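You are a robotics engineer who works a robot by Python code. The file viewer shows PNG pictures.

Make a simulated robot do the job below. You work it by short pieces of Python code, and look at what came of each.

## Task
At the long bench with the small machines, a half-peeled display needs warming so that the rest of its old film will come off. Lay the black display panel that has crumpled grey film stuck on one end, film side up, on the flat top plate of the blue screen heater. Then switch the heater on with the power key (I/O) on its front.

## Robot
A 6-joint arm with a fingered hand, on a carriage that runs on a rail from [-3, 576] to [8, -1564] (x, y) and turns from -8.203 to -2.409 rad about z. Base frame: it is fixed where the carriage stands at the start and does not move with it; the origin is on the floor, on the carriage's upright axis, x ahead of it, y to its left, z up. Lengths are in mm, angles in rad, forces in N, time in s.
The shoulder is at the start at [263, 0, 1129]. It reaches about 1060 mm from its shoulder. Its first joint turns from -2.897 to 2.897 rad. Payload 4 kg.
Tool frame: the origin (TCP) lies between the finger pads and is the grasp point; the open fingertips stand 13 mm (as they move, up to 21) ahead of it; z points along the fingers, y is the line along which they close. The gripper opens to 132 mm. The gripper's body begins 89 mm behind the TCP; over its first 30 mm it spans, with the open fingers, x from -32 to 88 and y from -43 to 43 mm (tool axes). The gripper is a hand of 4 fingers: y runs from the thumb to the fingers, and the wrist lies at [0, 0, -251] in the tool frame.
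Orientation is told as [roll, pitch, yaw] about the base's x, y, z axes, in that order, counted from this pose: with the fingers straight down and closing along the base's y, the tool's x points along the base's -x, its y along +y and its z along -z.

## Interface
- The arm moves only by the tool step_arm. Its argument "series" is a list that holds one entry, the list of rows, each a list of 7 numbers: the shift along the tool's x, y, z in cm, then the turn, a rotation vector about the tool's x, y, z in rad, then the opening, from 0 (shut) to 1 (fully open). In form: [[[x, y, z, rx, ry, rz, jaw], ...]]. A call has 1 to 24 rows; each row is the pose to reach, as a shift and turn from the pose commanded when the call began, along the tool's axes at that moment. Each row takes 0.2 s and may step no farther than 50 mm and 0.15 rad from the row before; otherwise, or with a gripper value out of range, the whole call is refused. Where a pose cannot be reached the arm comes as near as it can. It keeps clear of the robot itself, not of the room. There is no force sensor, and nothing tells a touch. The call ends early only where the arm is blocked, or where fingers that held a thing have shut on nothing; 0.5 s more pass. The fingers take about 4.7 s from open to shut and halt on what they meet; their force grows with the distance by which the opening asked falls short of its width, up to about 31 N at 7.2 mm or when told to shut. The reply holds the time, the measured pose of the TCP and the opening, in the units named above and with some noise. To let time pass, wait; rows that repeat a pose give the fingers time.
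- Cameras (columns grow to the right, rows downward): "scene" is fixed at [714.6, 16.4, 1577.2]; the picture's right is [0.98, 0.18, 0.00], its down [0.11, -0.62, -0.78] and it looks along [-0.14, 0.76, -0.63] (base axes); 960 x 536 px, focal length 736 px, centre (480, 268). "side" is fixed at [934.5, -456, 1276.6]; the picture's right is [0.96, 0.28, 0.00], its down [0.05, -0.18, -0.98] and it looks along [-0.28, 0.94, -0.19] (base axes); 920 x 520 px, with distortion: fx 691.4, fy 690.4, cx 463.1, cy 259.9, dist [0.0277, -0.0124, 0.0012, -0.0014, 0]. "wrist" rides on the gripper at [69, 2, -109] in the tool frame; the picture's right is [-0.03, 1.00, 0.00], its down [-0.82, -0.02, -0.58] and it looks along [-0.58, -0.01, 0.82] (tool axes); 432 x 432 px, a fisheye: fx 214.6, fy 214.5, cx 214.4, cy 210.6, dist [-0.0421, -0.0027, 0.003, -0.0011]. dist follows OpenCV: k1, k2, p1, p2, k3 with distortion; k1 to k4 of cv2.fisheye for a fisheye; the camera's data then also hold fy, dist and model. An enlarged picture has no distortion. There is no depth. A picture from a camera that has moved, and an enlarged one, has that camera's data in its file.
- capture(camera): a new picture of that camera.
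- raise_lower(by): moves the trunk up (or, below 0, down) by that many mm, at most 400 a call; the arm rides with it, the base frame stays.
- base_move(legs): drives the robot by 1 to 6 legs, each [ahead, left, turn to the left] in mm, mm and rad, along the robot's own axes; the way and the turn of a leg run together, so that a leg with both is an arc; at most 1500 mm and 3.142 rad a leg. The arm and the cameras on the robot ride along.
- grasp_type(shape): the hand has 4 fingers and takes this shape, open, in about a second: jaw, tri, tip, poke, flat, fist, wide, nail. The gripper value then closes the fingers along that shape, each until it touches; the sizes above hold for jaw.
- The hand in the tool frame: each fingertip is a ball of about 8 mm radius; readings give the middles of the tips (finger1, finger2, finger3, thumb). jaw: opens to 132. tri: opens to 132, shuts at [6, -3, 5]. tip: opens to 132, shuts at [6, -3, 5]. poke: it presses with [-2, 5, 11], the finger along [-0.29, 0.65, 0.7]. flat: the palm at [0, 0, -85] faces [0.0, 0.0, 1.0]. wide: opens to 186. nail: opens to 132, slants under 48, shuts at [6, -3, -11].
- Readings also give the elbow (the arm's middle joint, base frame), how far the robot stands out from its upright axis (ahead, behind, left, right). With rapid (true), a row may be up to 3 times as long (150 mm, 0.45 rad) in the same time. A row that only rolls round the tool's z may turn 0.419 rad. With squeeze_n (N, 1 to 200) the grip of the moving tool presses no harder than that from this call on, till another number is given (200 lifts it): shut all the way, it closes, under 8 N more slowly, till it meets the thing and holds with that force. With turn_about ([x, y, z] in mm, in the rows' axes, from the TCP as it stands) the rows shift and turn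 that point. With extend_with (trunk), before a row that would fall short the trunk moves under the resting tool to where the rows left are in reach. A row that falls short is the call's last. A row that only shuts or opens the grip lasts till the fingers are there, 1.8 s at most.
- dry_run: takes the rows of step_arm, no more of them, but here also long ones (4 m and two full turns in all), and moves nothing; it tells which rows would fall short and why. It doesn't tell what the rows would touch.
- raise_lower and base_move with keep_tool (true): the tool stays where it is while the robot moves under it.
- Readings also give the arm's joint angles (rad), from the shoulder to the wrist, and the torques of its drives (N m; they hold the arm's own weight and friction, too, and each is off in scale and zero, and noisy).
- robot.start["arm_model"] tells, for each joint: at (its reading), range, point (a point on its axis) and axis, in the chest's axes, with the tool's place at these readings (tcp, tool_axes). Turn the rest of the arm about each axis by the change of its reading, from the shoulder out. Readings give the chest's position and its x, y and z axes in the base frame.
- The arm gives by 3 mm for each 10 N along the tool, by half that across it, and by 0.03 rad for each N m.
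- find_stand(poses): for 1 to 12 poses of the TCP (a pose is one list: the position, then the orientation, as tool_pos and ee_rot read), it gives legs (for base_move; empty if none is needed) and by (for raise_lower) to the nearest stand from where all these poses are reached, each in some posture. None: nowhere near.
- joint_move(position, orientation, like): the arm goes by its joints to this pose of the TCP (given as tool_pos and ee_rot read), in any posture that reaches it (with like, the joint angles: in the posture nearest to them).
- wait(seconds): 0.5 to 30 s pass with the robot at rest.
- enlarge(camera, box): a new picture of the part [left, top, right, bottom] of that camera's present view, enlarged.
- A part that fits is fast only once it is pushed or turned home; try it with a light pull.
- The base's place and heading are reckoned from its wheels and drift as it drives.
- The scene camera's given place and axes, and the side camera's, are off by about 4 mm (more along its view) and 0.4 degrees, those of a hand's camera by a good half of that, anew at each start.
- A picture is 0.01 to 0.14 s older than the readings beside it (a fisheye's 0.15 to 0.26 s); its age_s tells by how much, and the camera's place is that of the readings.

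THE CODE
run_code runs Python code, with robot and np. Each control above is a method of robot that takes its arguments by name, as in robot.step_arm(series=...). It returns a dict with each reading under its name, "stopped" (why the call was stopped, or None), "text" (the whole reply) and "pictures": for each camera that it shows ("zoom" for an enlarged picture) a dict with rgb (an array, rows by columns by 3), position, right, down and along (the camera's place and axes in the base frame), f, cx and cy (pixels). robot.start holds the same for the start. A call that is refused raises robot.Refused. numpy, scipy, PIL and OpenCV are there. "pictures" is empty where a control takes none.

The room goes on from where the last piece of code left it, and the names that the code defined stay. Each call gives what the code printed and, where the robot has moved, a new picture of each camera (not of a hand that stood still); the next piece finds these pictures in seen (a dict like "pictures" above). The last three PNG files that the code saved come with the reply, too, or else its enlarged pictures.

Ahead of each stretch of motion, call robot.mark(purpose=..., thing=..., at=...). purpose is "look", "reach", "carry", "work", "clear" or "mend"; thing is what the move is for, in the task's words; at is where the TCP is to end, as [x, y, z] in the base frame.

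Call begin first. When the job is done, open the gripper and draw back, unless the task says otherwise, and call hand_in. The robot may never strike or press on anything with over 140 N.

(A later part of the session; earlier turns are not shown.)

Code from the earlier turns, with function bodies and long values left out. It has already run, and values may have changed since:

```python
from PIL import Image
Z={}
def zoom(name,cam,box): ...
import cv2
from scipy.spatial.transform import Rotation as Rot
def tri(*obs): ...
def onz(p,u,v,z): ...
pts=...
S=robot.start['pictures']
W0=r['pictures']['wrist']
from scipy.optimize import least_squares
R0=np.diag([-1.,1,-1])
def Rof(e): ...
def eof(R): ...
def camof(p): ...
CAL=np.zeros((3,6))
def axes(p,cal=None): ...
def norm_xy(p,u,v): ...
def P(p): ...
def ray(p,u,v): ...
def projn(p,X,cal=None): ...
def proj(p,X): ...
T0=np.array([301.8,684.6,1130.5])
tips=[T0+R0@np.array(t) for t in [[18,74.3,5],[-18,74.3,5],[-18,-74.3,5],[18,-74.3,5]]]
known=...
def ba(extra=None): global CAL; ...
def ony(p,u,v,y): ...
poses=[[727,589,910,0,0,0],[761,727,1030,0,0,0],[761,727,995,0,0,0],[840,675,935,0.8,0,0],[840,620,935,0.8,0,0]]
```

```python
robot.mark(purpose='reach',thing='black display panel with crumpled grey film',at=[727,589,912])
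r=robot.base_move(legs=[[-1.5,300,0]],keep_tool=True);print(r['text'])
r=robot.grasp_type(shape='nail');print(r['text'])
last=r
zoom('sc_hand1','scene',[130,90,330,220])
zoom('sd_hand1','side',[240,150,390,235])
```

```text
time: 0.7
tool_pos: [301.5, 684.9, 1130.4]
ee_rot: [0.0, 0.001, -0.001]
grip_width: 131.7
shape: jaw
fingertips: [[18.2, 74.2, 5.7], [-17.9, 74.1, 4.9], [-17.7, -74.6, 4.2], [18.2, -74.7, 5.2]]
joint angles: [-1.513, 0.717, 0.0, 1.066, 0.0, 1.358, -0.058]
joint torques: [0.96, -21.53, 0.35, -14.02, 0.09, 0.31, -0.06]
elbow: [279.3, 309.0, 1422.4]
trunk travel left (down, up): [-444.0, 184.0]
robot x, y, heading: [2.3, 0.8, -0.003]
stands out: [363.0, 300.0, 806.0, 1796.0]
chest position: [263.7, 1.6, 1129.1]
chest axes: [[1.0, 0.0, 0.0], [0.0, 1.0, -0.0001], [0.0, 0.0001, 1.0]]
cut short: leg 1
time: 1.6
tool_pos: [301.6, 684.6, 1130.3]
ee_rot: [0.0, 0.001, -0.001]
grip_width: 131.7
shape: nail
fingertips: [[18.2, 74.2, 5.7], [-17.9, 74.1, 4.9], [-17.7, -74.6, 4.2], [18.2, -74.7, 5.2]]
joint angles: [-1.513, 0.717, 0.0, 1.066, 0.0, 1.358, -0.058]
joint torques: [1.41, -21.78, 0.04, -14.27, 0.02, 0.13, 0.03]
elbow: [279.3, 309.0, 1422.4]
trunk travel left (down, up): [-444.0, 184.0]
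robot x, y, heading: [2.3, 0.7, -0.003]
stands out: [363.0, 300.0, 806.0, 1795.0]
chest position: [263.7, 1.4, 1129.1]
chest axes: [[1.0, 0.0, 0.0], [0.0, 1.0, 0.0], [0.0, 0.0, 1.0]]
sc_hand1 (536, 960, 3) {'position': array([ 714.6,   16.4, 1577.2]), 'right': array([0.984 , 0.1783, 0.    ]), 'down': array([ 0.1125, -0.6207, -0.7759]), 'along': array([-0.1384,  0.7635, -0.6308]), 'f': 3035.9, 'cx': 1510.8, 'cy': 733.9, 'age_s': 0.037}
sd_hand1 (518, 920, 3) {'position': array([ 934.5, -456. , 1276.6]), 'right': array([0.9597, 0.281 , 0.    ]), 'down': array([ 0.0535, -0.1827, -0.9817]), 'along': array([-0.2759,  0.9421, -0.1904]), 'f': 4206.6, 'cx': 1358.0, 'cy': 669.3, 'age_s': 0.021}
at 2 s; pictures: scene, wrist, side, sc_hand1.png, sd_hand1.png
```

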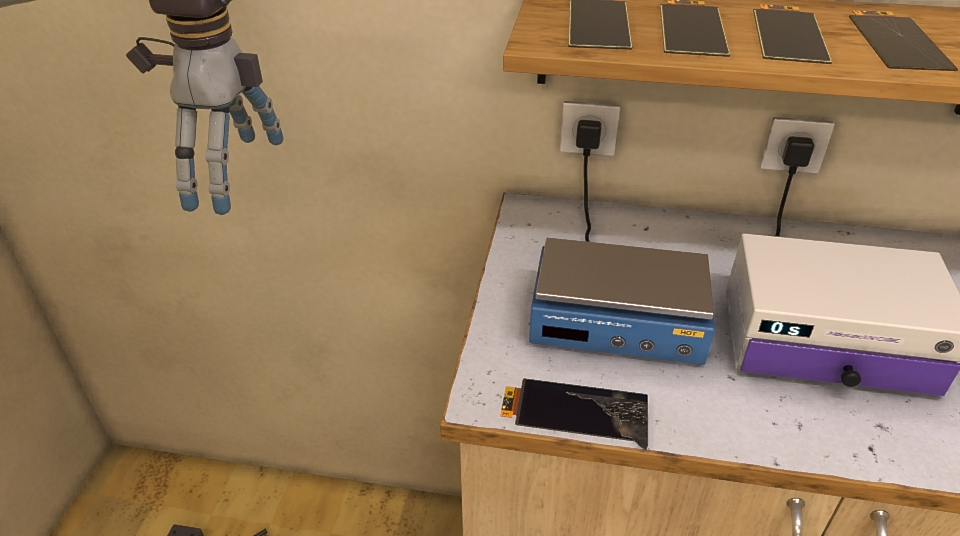

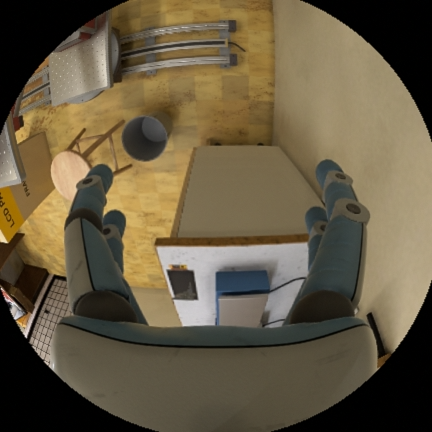

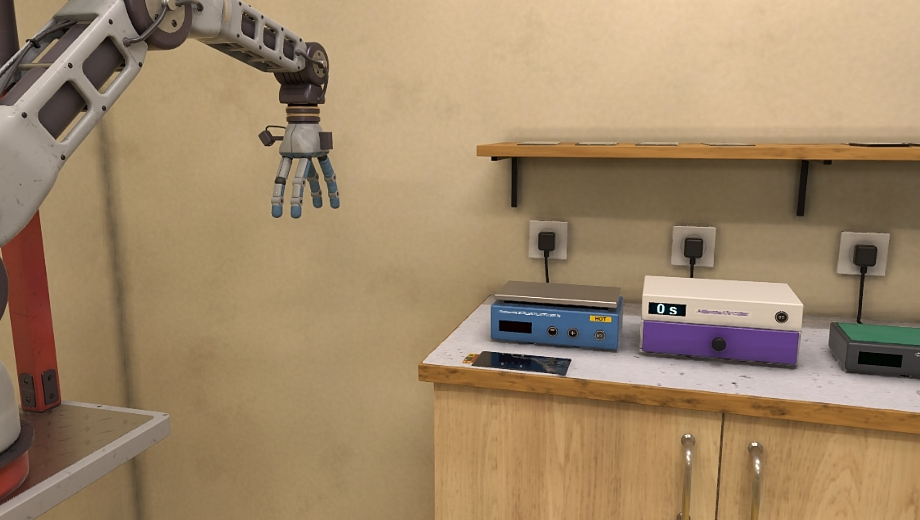

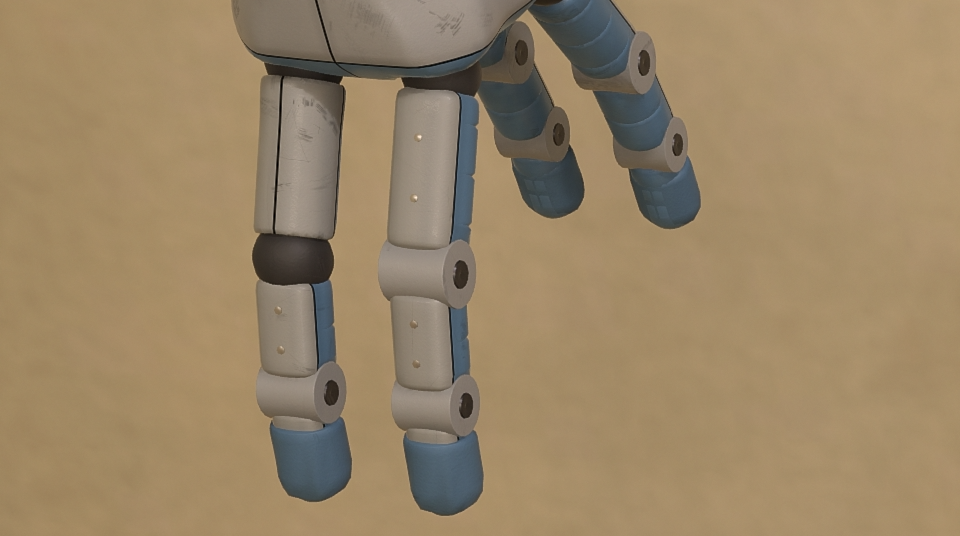

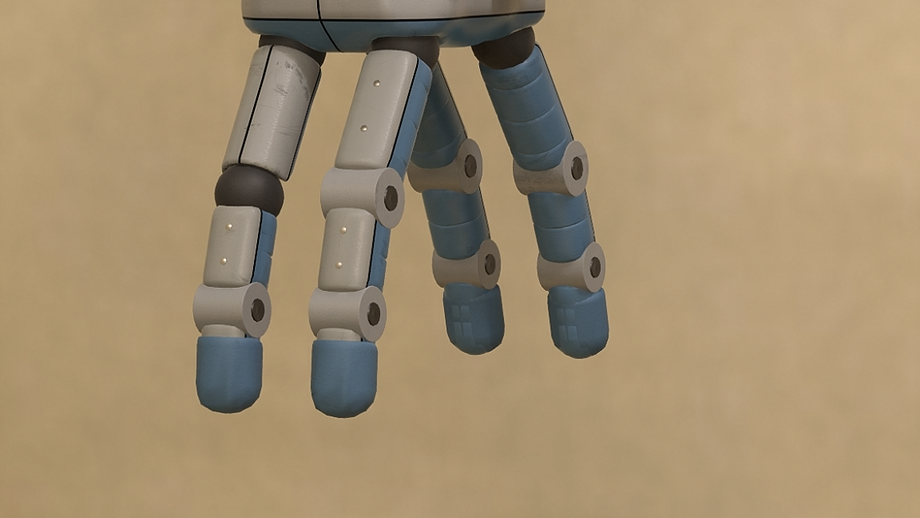

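```python
from scipy.spatial.transform import Slerp
Tc=np.array([301.7,684.7,1130.4]);Rc=R0.copy();Jc=1.0
def mkrows(poses):
    return [[*(Rc.T@(np.array(p,float)-Tc)/10).tolist(),*Rot.from_matrix(Rc.T@R).as_rotvec().tolist(),float(j)] for p,R,j in poses]
def go(poses,**kw):
    global Tc,Rc,Jc,last
    r=robot.step_arm(series=[mkrows(poses)],**kw);last=r
    Tc=np.array(poses[-1][0],float);Rc=poses[-1][1].copy();Jc=poses[-1][2]
    print(r['text']);print('stopped',r['stopped'],'cmd',Tc.round(1),eof(Rc).round(3))
    return r
def dry(poses):
    print(robot.dry_run(series=[mkrows(poses)])['text'])
def bez(ctrl,n,ease=0.25):
    c=np.array(ctrl,float);t=np.linspace(0,1,600)[:,None,None];a=np.repeat(c[None],600,0)
    while a.shape[1]>1: a=a[:,:-1]*(1-t)+a[:,1:]*t
    a=a[:,0];s=np.r_[0,np.cumsum(np.linalg.norm(np.diff(a,axis=0),axis=1))]
    u=(np.arange(n)+.5)/n;v=np.minimum(1,np.minimum(u,1-u)/ease+.15) if ease else np.ones(n);f=np.cumsum(v)/v.sum()
    return np.array([np.interp(f*s[-1],s,a[:,i]) for i in range(3)]).T,f
ps,f=bez([Tc,[500,590,1125],[727,589,1070],[727,589,950]],15)
print(np.linalg.norm(np.diff(np.vstack([Tc,ps]),axis=0),axis=1).round())
poses=[(p,R0,1+(0.63-1)*min(1,(i+1)/12)) for i,p in enumerate(ps)]
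dry(poses)
robot.mark(purpose='reach',thing='black display panel with crumpled grey film',at=[727,589,950])
go(poses)
zoom('sc_h2','scene',[490,300,690,460])
zoom('sd_h2','side',[440,285,610,385])
Image.fromarray(last['pictures']['wrist']['rgb']).resize((1296,1296),Image.LANCZOS).save('w2.png') if 'wrist' in last['pictures'] else None
```

```text
[12. 23. 34. 41. 41. 41. 41. 41. 41. 41. 41. 41. 34. 23. 12.]
would fall short: row 1, 2, 3, 4, 5, 6, 7, 8, 9, 10, 11, 12, 13, 14, 15 (row 1: the arm would meet the robot's body; short by 10.0 mm and 0.0 rad; another posture of the arm reaches the last pose; with extend_with the robot looks for a place from which the rows are in reach)
fingertips at the last pose, as now bent (base frame): [[710.0, 663.0, 945.0], [746.0, 663.0, 945.0], [746.0, 515.0, 945.0], [710.0, 515.0, 945.0]]
time: 2.2
tool_pos: [302.9, 684.2, 1129.0]
ee_rot: [0.0, 0.001, -0.001]
grip_width: 129.6
shape: nail
fingertips: [[17.3, 64.6, 8.7], [-18.2, 66.2, 8.7], [-18.5, -66.8, 8.0], [17.9, -66.7, 7.1]]
joint angles: [-1.511, 0.714, 0.0, 1.07, 0.0, 1.356, -0.059]
joint torques: [0.24, -21.41, 0.36, -14.52, 0.11, 0.24, 0.03]
elbow: [283.6, 308.4, 1423.3]
out of reach, approached as far as the arm can: row 1 (row 1: the arm would meet the robot's body; short by 11.0 mm and 0.0 rad)
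joints allow a turn about the tool's z of: [2.967, -2.793]
trunk travel left (down, up): [-444.0, 184.0]
robot x, y, heading: [2.3, 0.7, -0.003]
stands out: [363.0, 300.0, 806.0, 1795.0]
chest position: [263.7, 1.4, 1129.1]
chest axes: [[1.0, 0.0, 0.0], [0.0, 1.0, 0.0], [0.0, 0.0, 1.0]]
stopped None cmd [727. 589. 950.] [0. 0. 0.]
sc_h2 (536, 960, 3) {'position': array([ 714.6,   16.4, 1577.2]), 'right': array([0.984 , 0.1783, 0.    ]), 'down': array([ 0.1125, -0.6207, -0.7759]), 'along': array([-0.1384,  0.7635, -0.6308]), 'f': 2466.7, 'cx': 111.5, 'cy': -107.2, 'age_s': 0.021}
sd_h2 (518, 920, 3) {'position': array([ 934.5, -456. , 1276.6]), 'right': array([0.9597, 0.281 , 0.    ]), 'down': array([ 0.0535, -0.1827, -0.9817]), 'along': array([-0.2759,  0.9421, -0.1904]), 'f': 3577.9, 'cx': 139.7, 'cy': -129.7, 'age_s': 0.038}
at 2 s; pictures: scene, wrist, side, sc_h2.png, sd_h2.png
```

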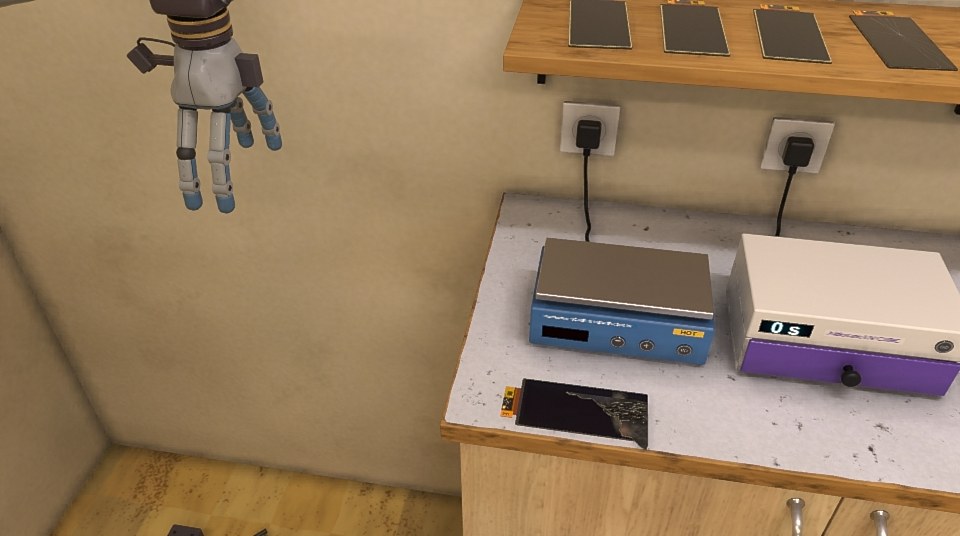

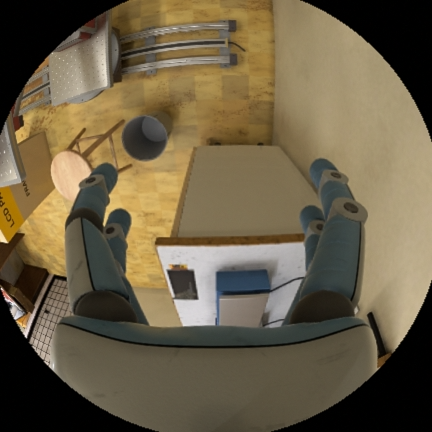

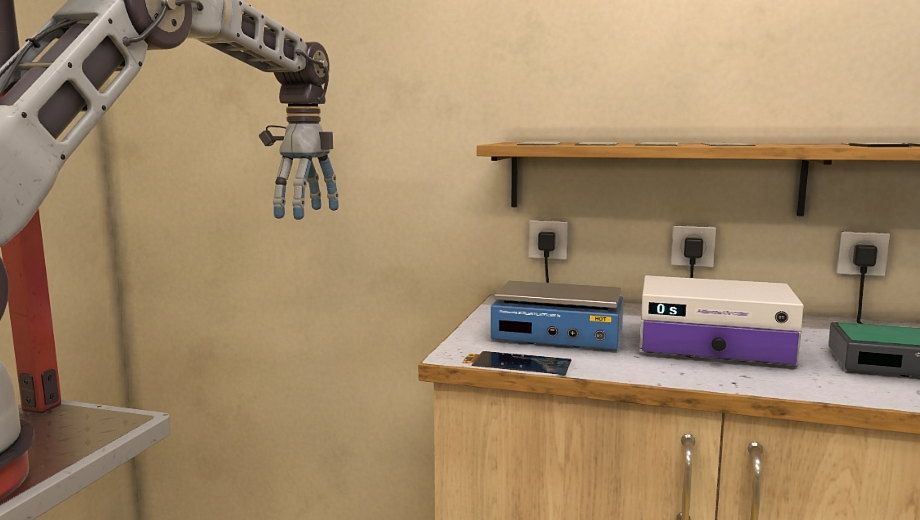

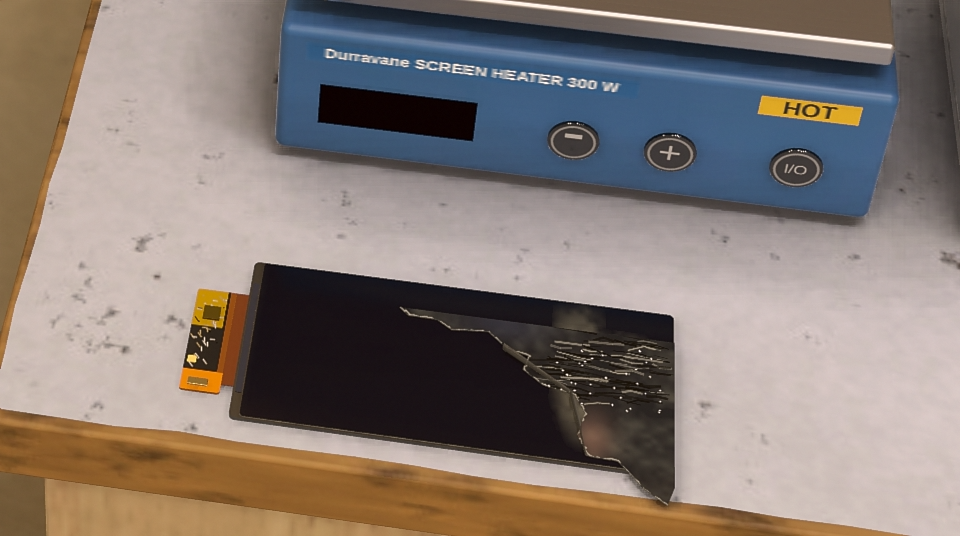

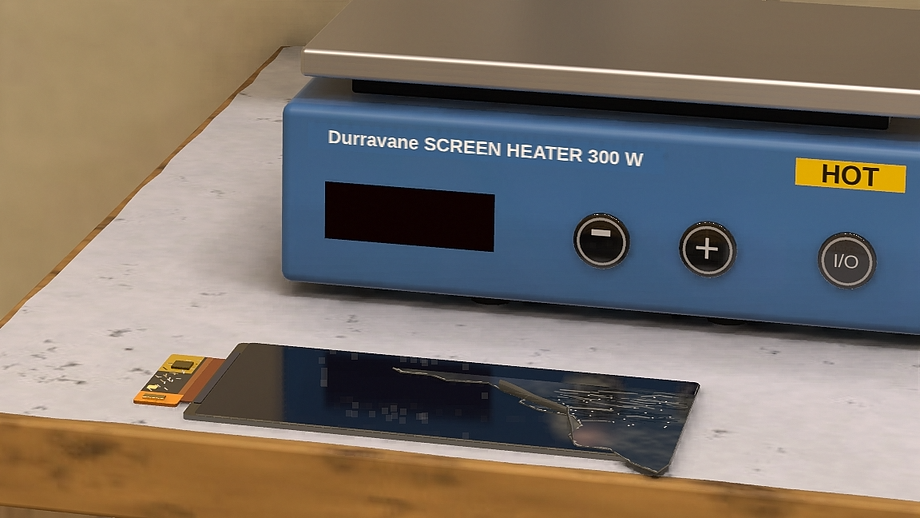

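```python
Tc=np.array(last['tool_pos']);Rc=R0.copy();Jc=0.97
for d in [(30,0,0),(-30,0,0),(0,30,0),(0,-30,0),(0,0,30),(0,0,-30),(30,0,-30),(30,-10,-30),(100,0,-50),(425,-95,-180)]:
    print(d,robot.dry_run(series=[mkrows([(Tc+np.array(d),R0,Jc)])])['text'].split('\n')[0])
zoom('sd_rob','side',[0,0,460,520])
zoom('wr_rob','wrist',[0,10,170,250])
zoom('sd_hand2','side',[240,150,390,235])
```

```text
(30, 0, 0) every row is in reach
(-30, 0, 0) would fall short: row 1 (row 1: the arm would meet the robot's body; short by 30.0 mm and 0.0 rad; the last pose is in reach with the trunk moved by 50.0 mm; with extend_with the robot looks for a place from which the rows are in reach)
(0, 30, 0) every row is in reach
(0, -30, 0) would fall short: row 1 (row 1: the arm would meet the robot's body; short by 30.0 mm and 0.0 rad; the last pose is in reach with the trunk moved by 100.0 mm; with extend_with the robot looks for a place from which the rows are in reach)
(0, 0, 30) would fall short: row 1 (row 1: the arm would meet the robot's body; short by 30.0 mm and 0.0 rad; the last pose is in reach with the trunk moved by 50.0 mm; with extend_with the robot looks for a place from which the rows are in reach)
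(0, 0, -30) every row is in reach
(30, 0, -30) every row is in reach
(30, -10, -30) would fall short: row 1 (row 1: the arm would meet the robot's body; short by 42.0 mm and 0.0 rad; the last pose is in reach with the trunk moved by 50.0 mm; with extend_with the robot looks for a place from which the rows are in reach)
(100, 0, -50) every row is in reach
(425, -95, -180) would fall short: row 1 (row 1: the arm would meet the robot's body; short by 466.0 mm and 0.0 rad; another posture of the arm reaches the last pose; with extend_with the robot looks for a place from which the rows are in reach)
sd_rob (518, 920, 3) {'position': array([ 934.5, -456. , 1276.6]), 'right': array([0.9597, 0.281 , 0.    ]), 'down': array([ 0.0535, -0.1827, -0.9817]), 'along': array([-0.2759,  0.9421, -0.1904]), 'f': 689.6, 'cx': 464.0, 'cy': 259.0, 'age_s': 0.038}
wr_rob (432, 432, 3) {'position': array([ 235.2,  686.6, 1238.5]), 'right': array([0.0266, 0.9997, 0.0009]), 'down': array([ 0.8171, -0.0223,  0.576 ]), 'along': array([ 0.5758, -0.0145, -0.8174]), 'f': 174.7, 'cx': 374.4, 'cy': 374.4, 'age_s': 0.222}
sd_hand2 (518, 920, 3) {'position': array([ 934.5, -456. , 1276.6]), 'right': array([0.9597, 0.281 , 0.    ]), 'down': array([ 0.0535, -0.1827, -0.9817]), 'along': array([-0.2759,  0.9421, -0.1904]), 'f': 4206.6, 'cx': 1358.0, 'cy': 669.3, 'age_s': 0.038}
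at 2 s; pictures: scene, wrist, side, sd_rob.png, wr_rob.png, sd_hand2.png
```

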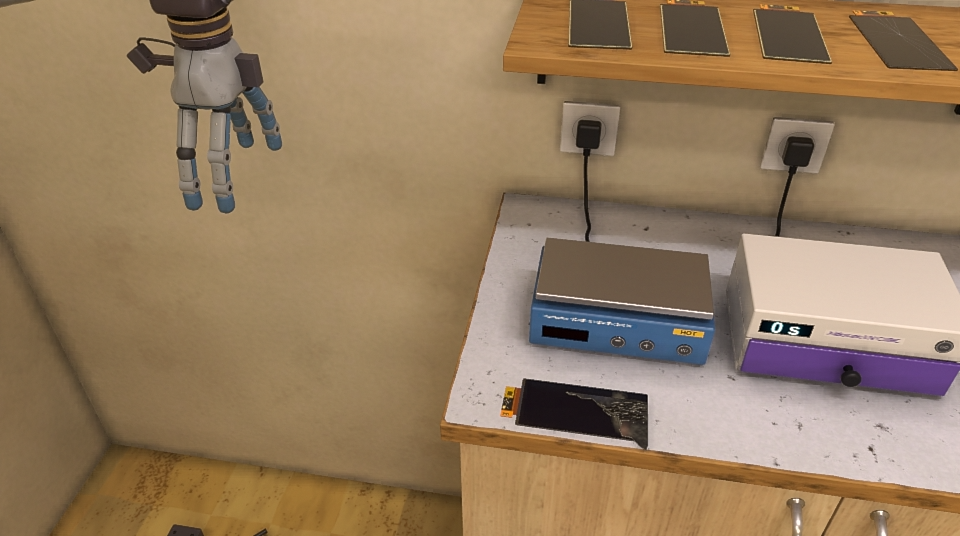

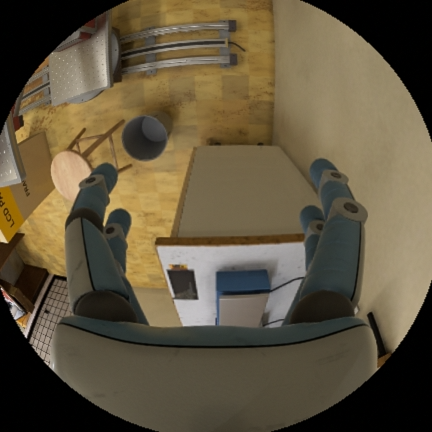

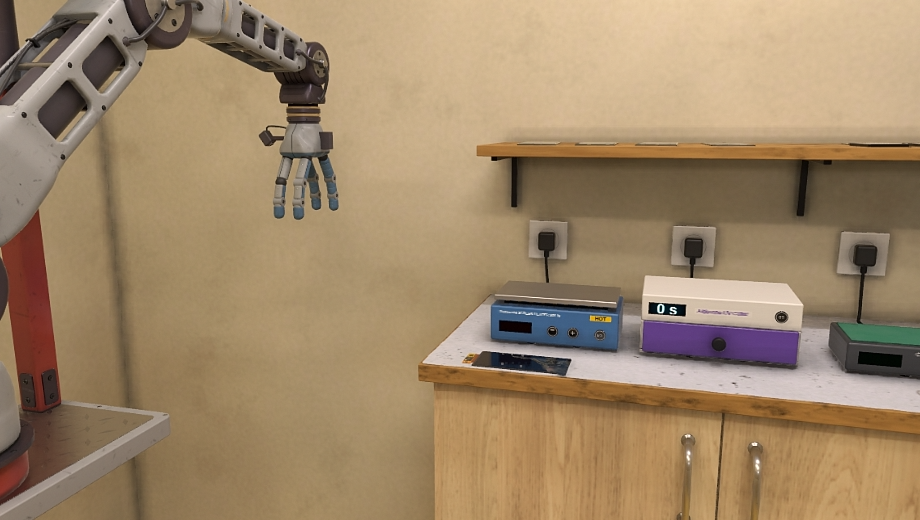

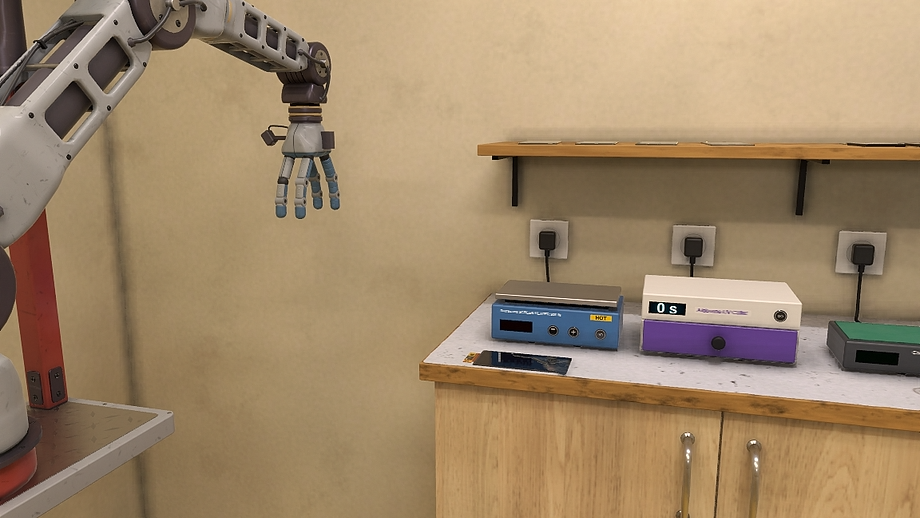

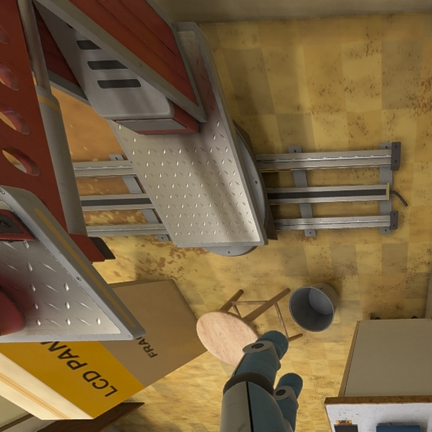

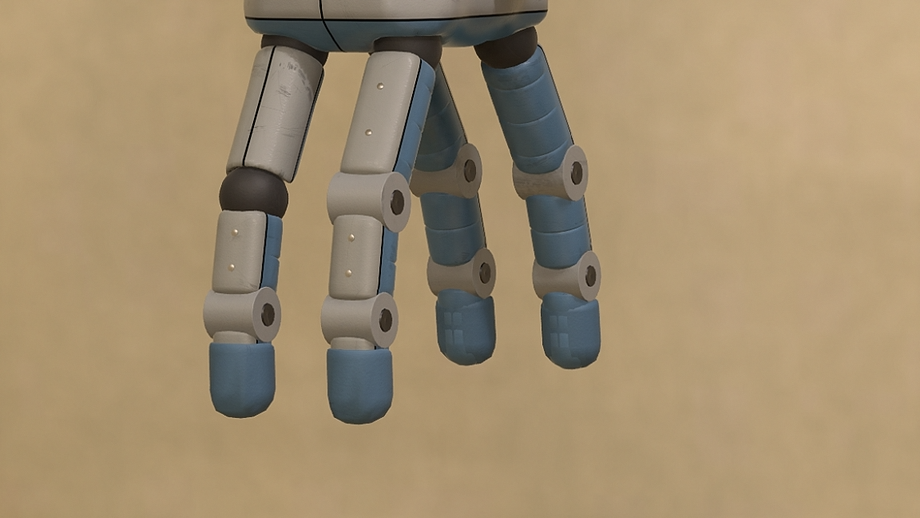

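```python
AM=robot.start['arm_model'];q0=np.array(AM['at']);PT=np.array(AM['point']);AX=np.array(AM['axis'])
chest=np.array([263.5,0.6,1128.8])
def fk(q,ch=None):
    R=np.eye(3);t=np.zeros(3);js=[]
    for i in range(7):
        js.append(R@PT[i]+t)
        if i==2: continue
        Ri=Rot.from_rotvec(AX[i]/np.linalg.norm(AX[i])*(q[i]-q0[i])).as_matrix()
        t=t+R@(PT[i]-Ri@PT[i]);R=R@Ri
    c=chest if ch is None else ch
    return R@np.array(AM['tcp'])+t+c,R@np.array(AM['tool_axes']).T,np.array(js)+c
def ik(p,R,q=None,ch=None):
    q=np.array(q0 if q is None else q,float)
    def f(x):
        a,b,_=fk(x,ch);return np.r_[(a-p)/300,Rot.from_matrix(b@R.T).as_rotvec(),x[2]]
    s=least_squares(f,q);return s.x,np.abs(s.fun).max()
def dtxt(poses): return robot.dry_run(series=[mkrows(poses)])['text'].split('\n')[0]
for ang in [80,70,60,52,45,35,20]:
    a=np.radians(ang);out=[]
    way=[(np.array([263+720*np.cos(b),720*np.sin(b),1100]),R0,Jc) for b in np.linspace(np.radians(85),a,6)]
    rr=list(range(700,380,-20))
    poses=way+[(np.array([263+r_*np.cos(a),r_*np.sin(a),1100]),R0,Jc) for r_ in rr]
    print(ang,dtxt(poses)[:200])
print([(i+7,r_,ik(np.array([263,r_,1100]),R0)[0][[1,3]].round(2).tolist()) for i,r_ in enumerate(rr)])
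for p in [(727,589,950),(727,589,912),(727,589,1030)]: print(p,ik(np.array(p),R0))
```

```text
80 would fall short: row 9, 10, 11, 12, 13, 14, 15, 16, 17, 18, 19, 20, 21, 22 (row 9: the arm would meet the robot's body; short by 18.0 mm and 0.0 rad; the last pose is in reach with the trunk moved by
70 would fall short: row 12, 13, 14, 15, 16, 17, 18, 19, 20, 21, 22 (row 12: the arm would meet the robot's body; short by 23.0 mm and 0.0 rad; the last pose is in reach with the trunk moved by -150.0 mm
60 every row is in reach
52 every row is in reach
45 every row is in reach
35 every row is in reach
20 every row is in reach
[(7, 700, [0.77, 1.04]), (8, 680, [0.71, 1.15]), (9, 660, [0.66, 1.25]), (10, 640, [0.61, 1.34]), (11, 620, [0.56, 1.43]), (12, 600, [0.51, 1.51]), (13, 580, [0.47, 1.58]), (14, 560, [0.42, 1.65]), (15, 540, [0.38, 1.72]), (16, 520, [0.34, 1.79]), (17, 500, [0.3, 1.85]), (18, 480, [0.25, 1.91]), (19, 460, [0.21, 1.97]), (20, 440, [0.17, 2.03]), (21, 420, [0.13, 2.08]), (22, 400, [0.09, 2.14])]
(727, 589, 950) (array([-0.90358593,  1.04205908, -0.        ,  0.9211822 ,  0.00010011,
        1.17845423, -0.66722417]), np.float64(4.547473508864641e-15))
(727, 589, 912) (array([-0.90358593,  1.08370577,  0.        ,  0.94010129,  0.00010145,
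        1.11788845, -0.66722437]), np.float64(3.031649005909761e-15))
(727, 589, 1030) (array([-0.90358593,  0.97937293,  0.        ,  0.83187888,  0.00009691,
        1.33044371, -0.66722406]), np.float64(2.0842586915629604e-14))
at 2 s; pictures: scene, wrist, side
```

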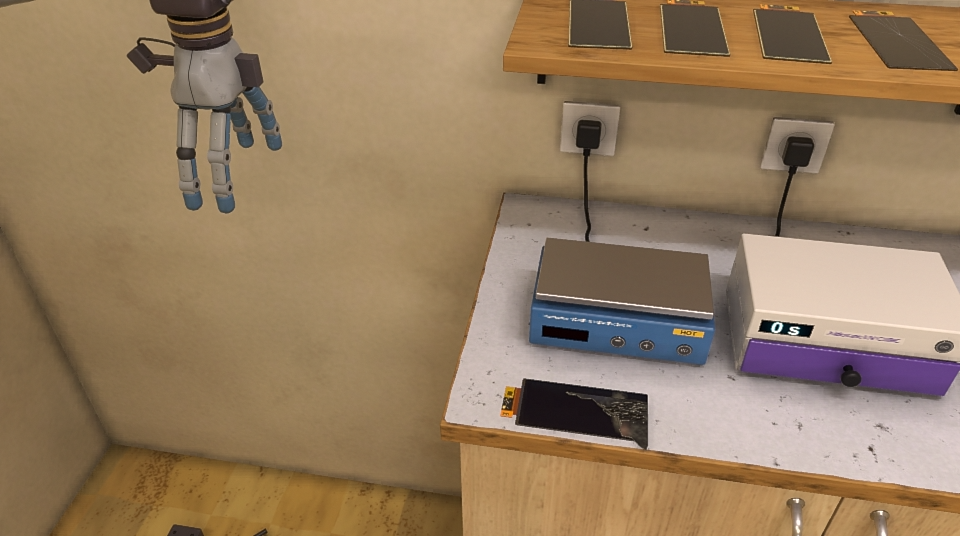

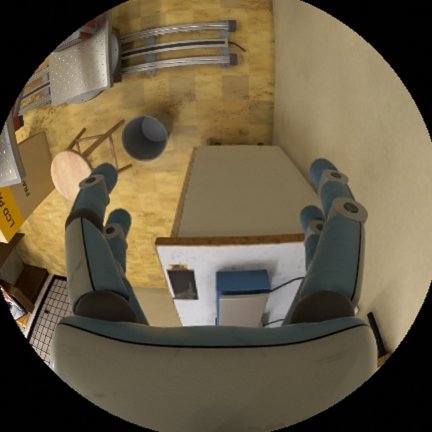

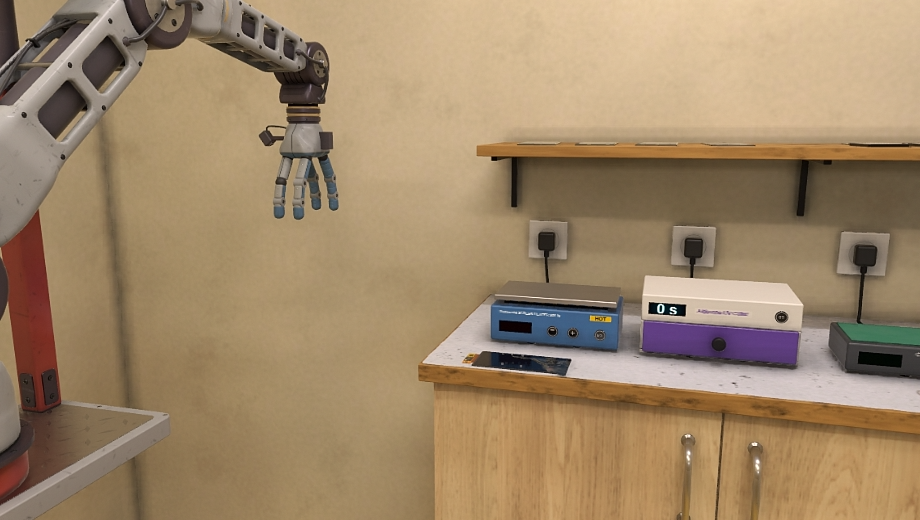

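```python
ps,f=bez([Tc,[480,690,1100],[727,580,1080],[727,589,950]],15)
print(np.c_[ps,np.linalg.norm(np.diff(np.vstack([Tc,ps]),axis=0),axis=1)].round())
poses=[(p,R0,Jc+(0.64-Jc)*min(1,(i+1)/10)) for i,p in enumerate(ps)]
t=dtxt(poses);print(t)
def wsave(name):
    p=robot.capture(camera='wrist')['pictures']['wrist'];Z[name]=p
    Image.fromarray(p['rgb']).resize((1296,1296),Image.LANCZOS).save(name+'.png')
if t.startswith('every row'):
    robot.mark(purpose='reach',thing='black display panel with crumpled grey film',at=[727,589,950])
    go(poses)
    zoom('sc_h2','scene',[490,300,690,460])
    zoom('sd_h2','side',[440,285,610,385])
    wsave('w2')
```

```text
[[ 314.  684. 1127.   12.]
 [ 337.  684. 1124.   22.]
 [ 369.  682. 1119.   33.]
 [ 410.  677. 1113.   41.]
 [ 449.  669. 1106.   41.]
 [ 489.  661. 1099.   41.]
 [ 528.  651. 1091.   41.]
 [ 566.  640. 1082.   41.]
 [ 603.  629. 1070.   41.]
 [ 640.  617. 1056.   41.]
 [ 674.  605. 1037.   41.]
 [ 704.  595. 1011.   41.]
 [ 721.  589.  983.   33.]
 [ 726.  589.  962.   22.]
 [ 727.  589.  950.   12.]]
every row is in reach
time: 5.7
tool_pos: [727.7, 586.3, 951.2]
ee_rot: [0.0, 0.001, -0.001]
grip_width: 82.7
shape: nail
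fingertips: [[17.9, 50.1, 4.9], [-18.2, 49.6, 5.1], [-17.9, -49.9, 5.2], [17.9, -50.3, 5.6]]
joint angles: [-0.902, 1.037, 0.0, 0.929, 0.0, 1.178, -0.67]
joint torques: [0.68, -24.86, 0.59, -13.97, 0.07, -0.01, 0.21]
elbow: [500.6, 306.0, 1309.5]
joints allow a turn about the tool's z of: [3.665, -2.269]
trunk travel left (down, up): [-444.0, 184.0]
robot x, y, heading: [2.3, 0.7, -0.003]
stands out: [786.0, 300.0, 806.0, 1795.0]
chest position: [263.7, 1.4, 1129.1]
chest axes: [[1.0, 0.0, 0.0], [0.0, 1.0, 0.0], [0.0, 0.0, 1.0]]
stopped None cmd [727. 589. 950.] [0. 0. 0.]
sc_h2 (536, 960, 3) {'position': array([ 714.6,   16.4, 1577.2]), 'right': array([0.984 , 0.1783, 0.    ]), 'down': array([ 0.1125, -0.6207, -0.7759]), 'along': array([-0.1384,  0.7635, -0.6308]), 'f': 2466.7, 'cx': 111.5, 'cy': -107.2, 'age_s': 0.025}
sd_h2 (518, 920, 3) {'position': array([ 934.5, -456. , 1276.6]), 'right': array([0.9597, 0.281 , 0.    ]), 'down': array([ 0.0535, -0.1827, -0.9817]), 'along': array([-0.2759,  0.9421, -0.1904]), 'f': 3577.9, 'cx': 139.7, 'cy': -129.7, 'age_s': 0.042}
at 6 s; pictures: scene, wrist, side, sc_h2.png, sd_h2.png, w2.png
```

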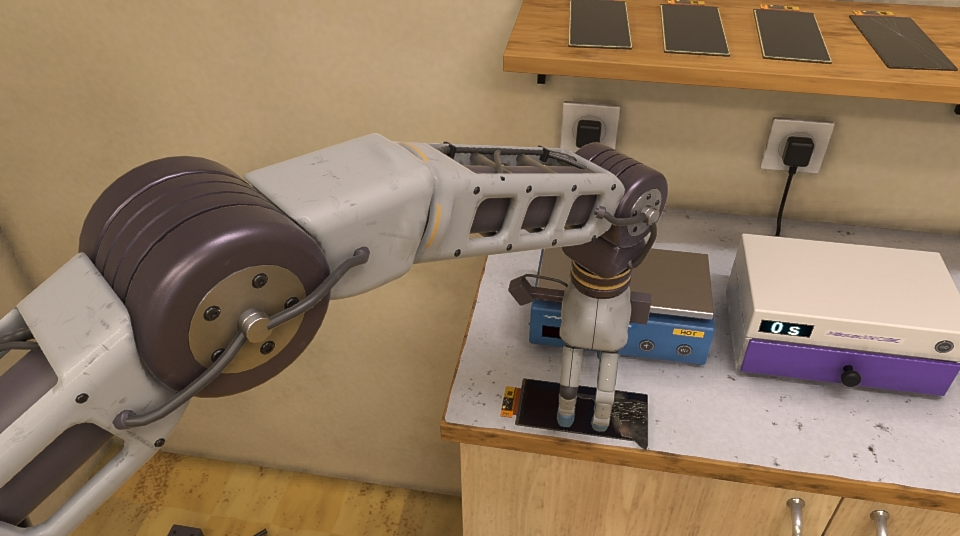

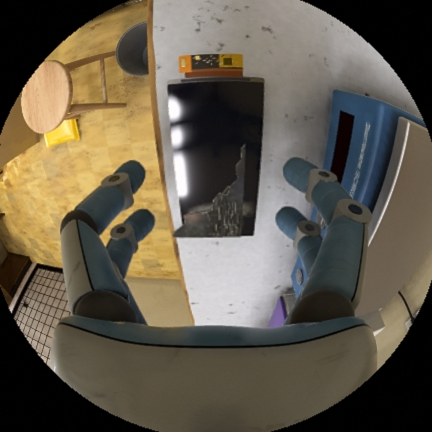

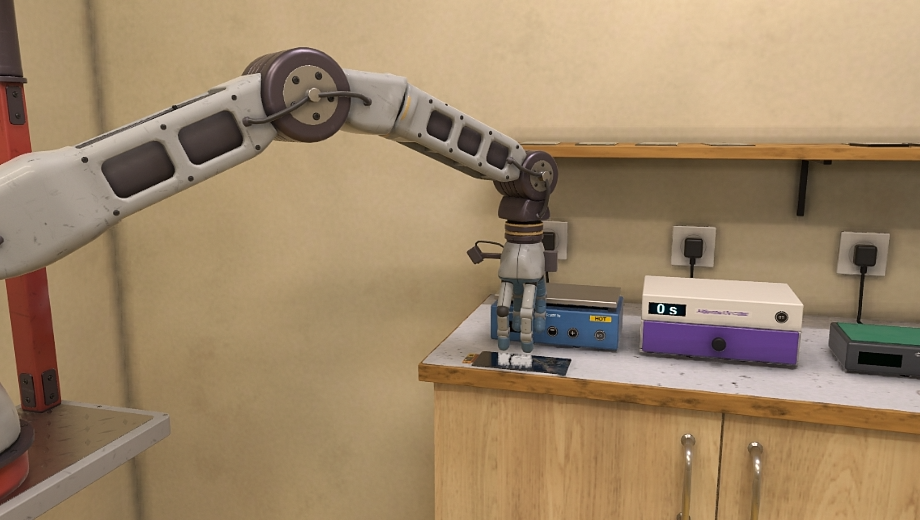

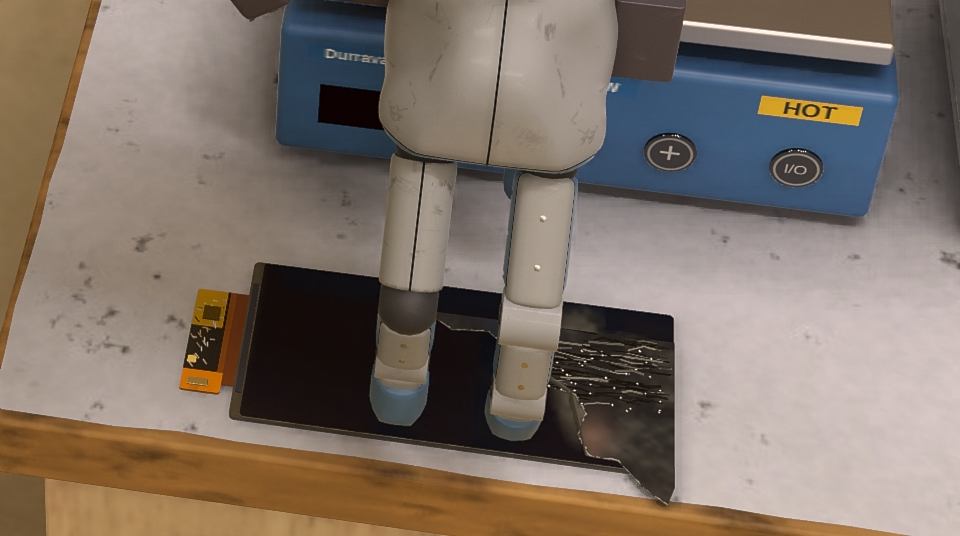

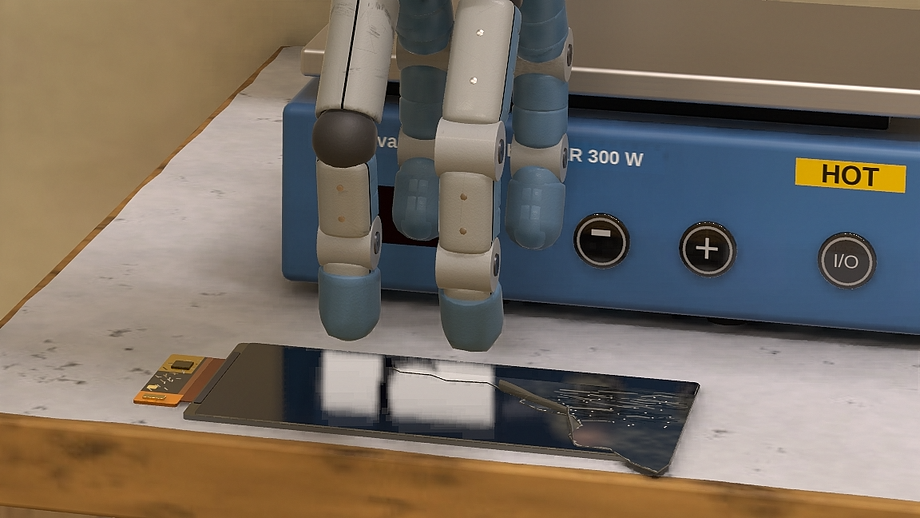

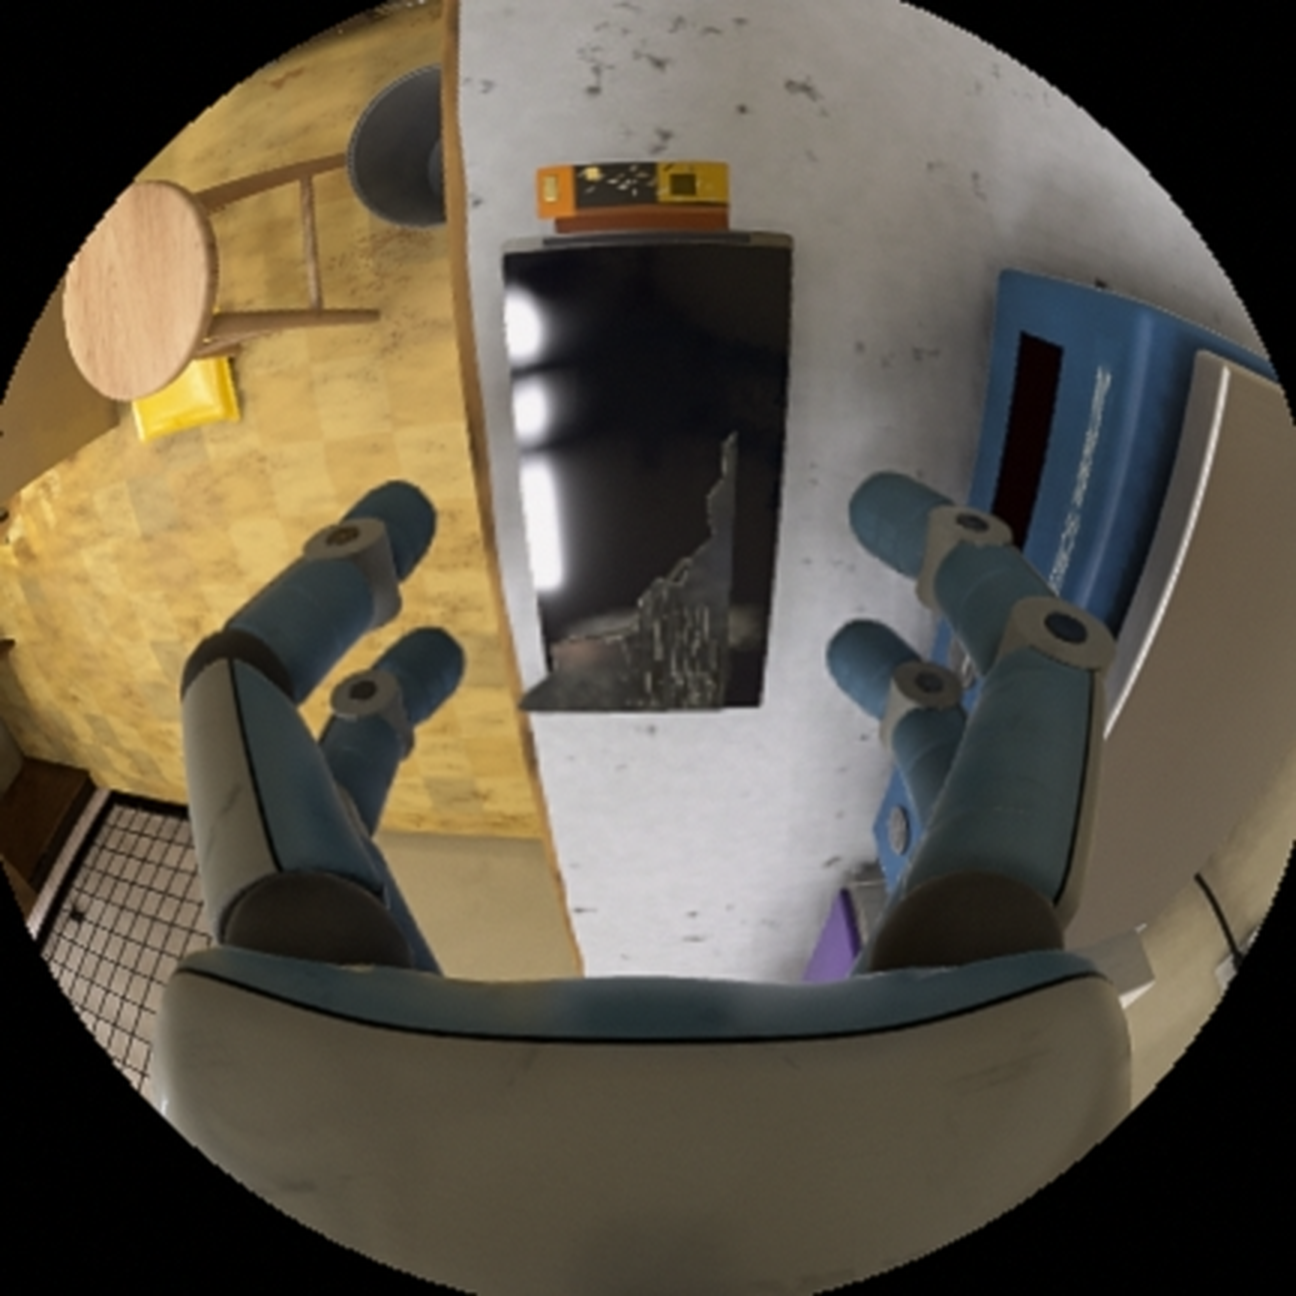

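```python
zoom('w2a','wrist',[150,45,280,175])
zoom('w2b','wrist',[150,130,280,260])
zoom('w2c','wrist',[270,140,350,220])
zoom('w2d','wrist',[85,140,165,220])
im=Image.new('RGB',(1728,864))
for i,k in enumerate(['w2c','w2d']): im.paste(Image.fromarray(Z[k]['rgb']).resize((864,864),Image.LANCZOS),(864*i,0))
for k in ['w2a','w2b']: Image.fromarray(Z[k]['rgb']).resize((864,864),Image.LANCZOS).save(k+'x.png')
im.save('tips.png')
def onx(p,u,v,x):
    o,d=ray(p,u,v); return (o+d*(x-o[0])/d[0]).round(1)
T=np.array(last['tool_pos'])
for n,uv,tx in [('pin1',(972,523),27),('mid1',(1066,627),28),('pinT',(342,537),27),('tip1',(886,510),18),('tipT',(400,517),18),('pin2',(927,682),-9),('pin3',(362,690),-9)]:
    print(n,R0.T@(onx('w2',uv[0]/3-.33,uv[1]/3-.33,T[0]-tx)-T))
```

```text
w2a (432, 432, 3) {'position': array([ 658.3,  588.4, 1060.2]), 'right': array([ 0.0265,  0.9997, -0.0012]), 'down': array([ 0.8164, -0.021 ,  0.577 ]), 'along': array([ 0.5768, -0.0163, -0.8167]), 'f': 476.7, 'cx': 213.7, 'cy': 511.9, 'age_s': 0.226}
w2b (432, 432, 3) {'position': array([ 658.3,  588.4, 1060.2]), 'right': array([ 0.0265,  0.9997, -0.0012]), 'down': array([ 0.8164, -0.021 ,  0.577 ]), 'along': array([ 0.5768, -0.0163, -0.8167]), 'f': 649.0, 'cx': 213.6, 'cy': 270.7, 'age_s': 0.226}
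w2c (432, 432, 3) {'position': array([ 658.3,  588.4, 1060.2]), 'right': array([ 0.0265,  0.9997, -0.0012]), 'down': array([ 0.8164, -0.021 ,  0.577 ]), 'along': array([ 0.5768, -0.0163, -0.8167]), 'f': 821.4, 'cx': -218.8, 'cy': 363.9, 'age_s': 0.226}
w2d (432, 432, 3) {'position': array([ 658.3,  588.4, 1060.2]), 'right': array([ 0.0265,  0.9997, -0.0012]), 'down': array([ 0.8164, -0.021 ,  0.577 ]), 'along': array([ 0.5768, -0.0163, -0.8167]), 'f': 851.4, 'cx': 631.8, 'cy': 366.6, 'age_s': 0.226}
pin1 [ 27.   59.2 -18. ]
mid1 [ 28.   58.8 -51.4]
pinT [ 27.  -50.8 -18.3]
tip1 [18.  52.   6.2]
tipT [ 18.  -50.8   8.7]
pin2 [ -9.   58.5 -17.7]
pin3 [ -9.  -57.9 -16.5]
at 6 s; pictures: w2ax.png, w2bx.png, tips.png
```

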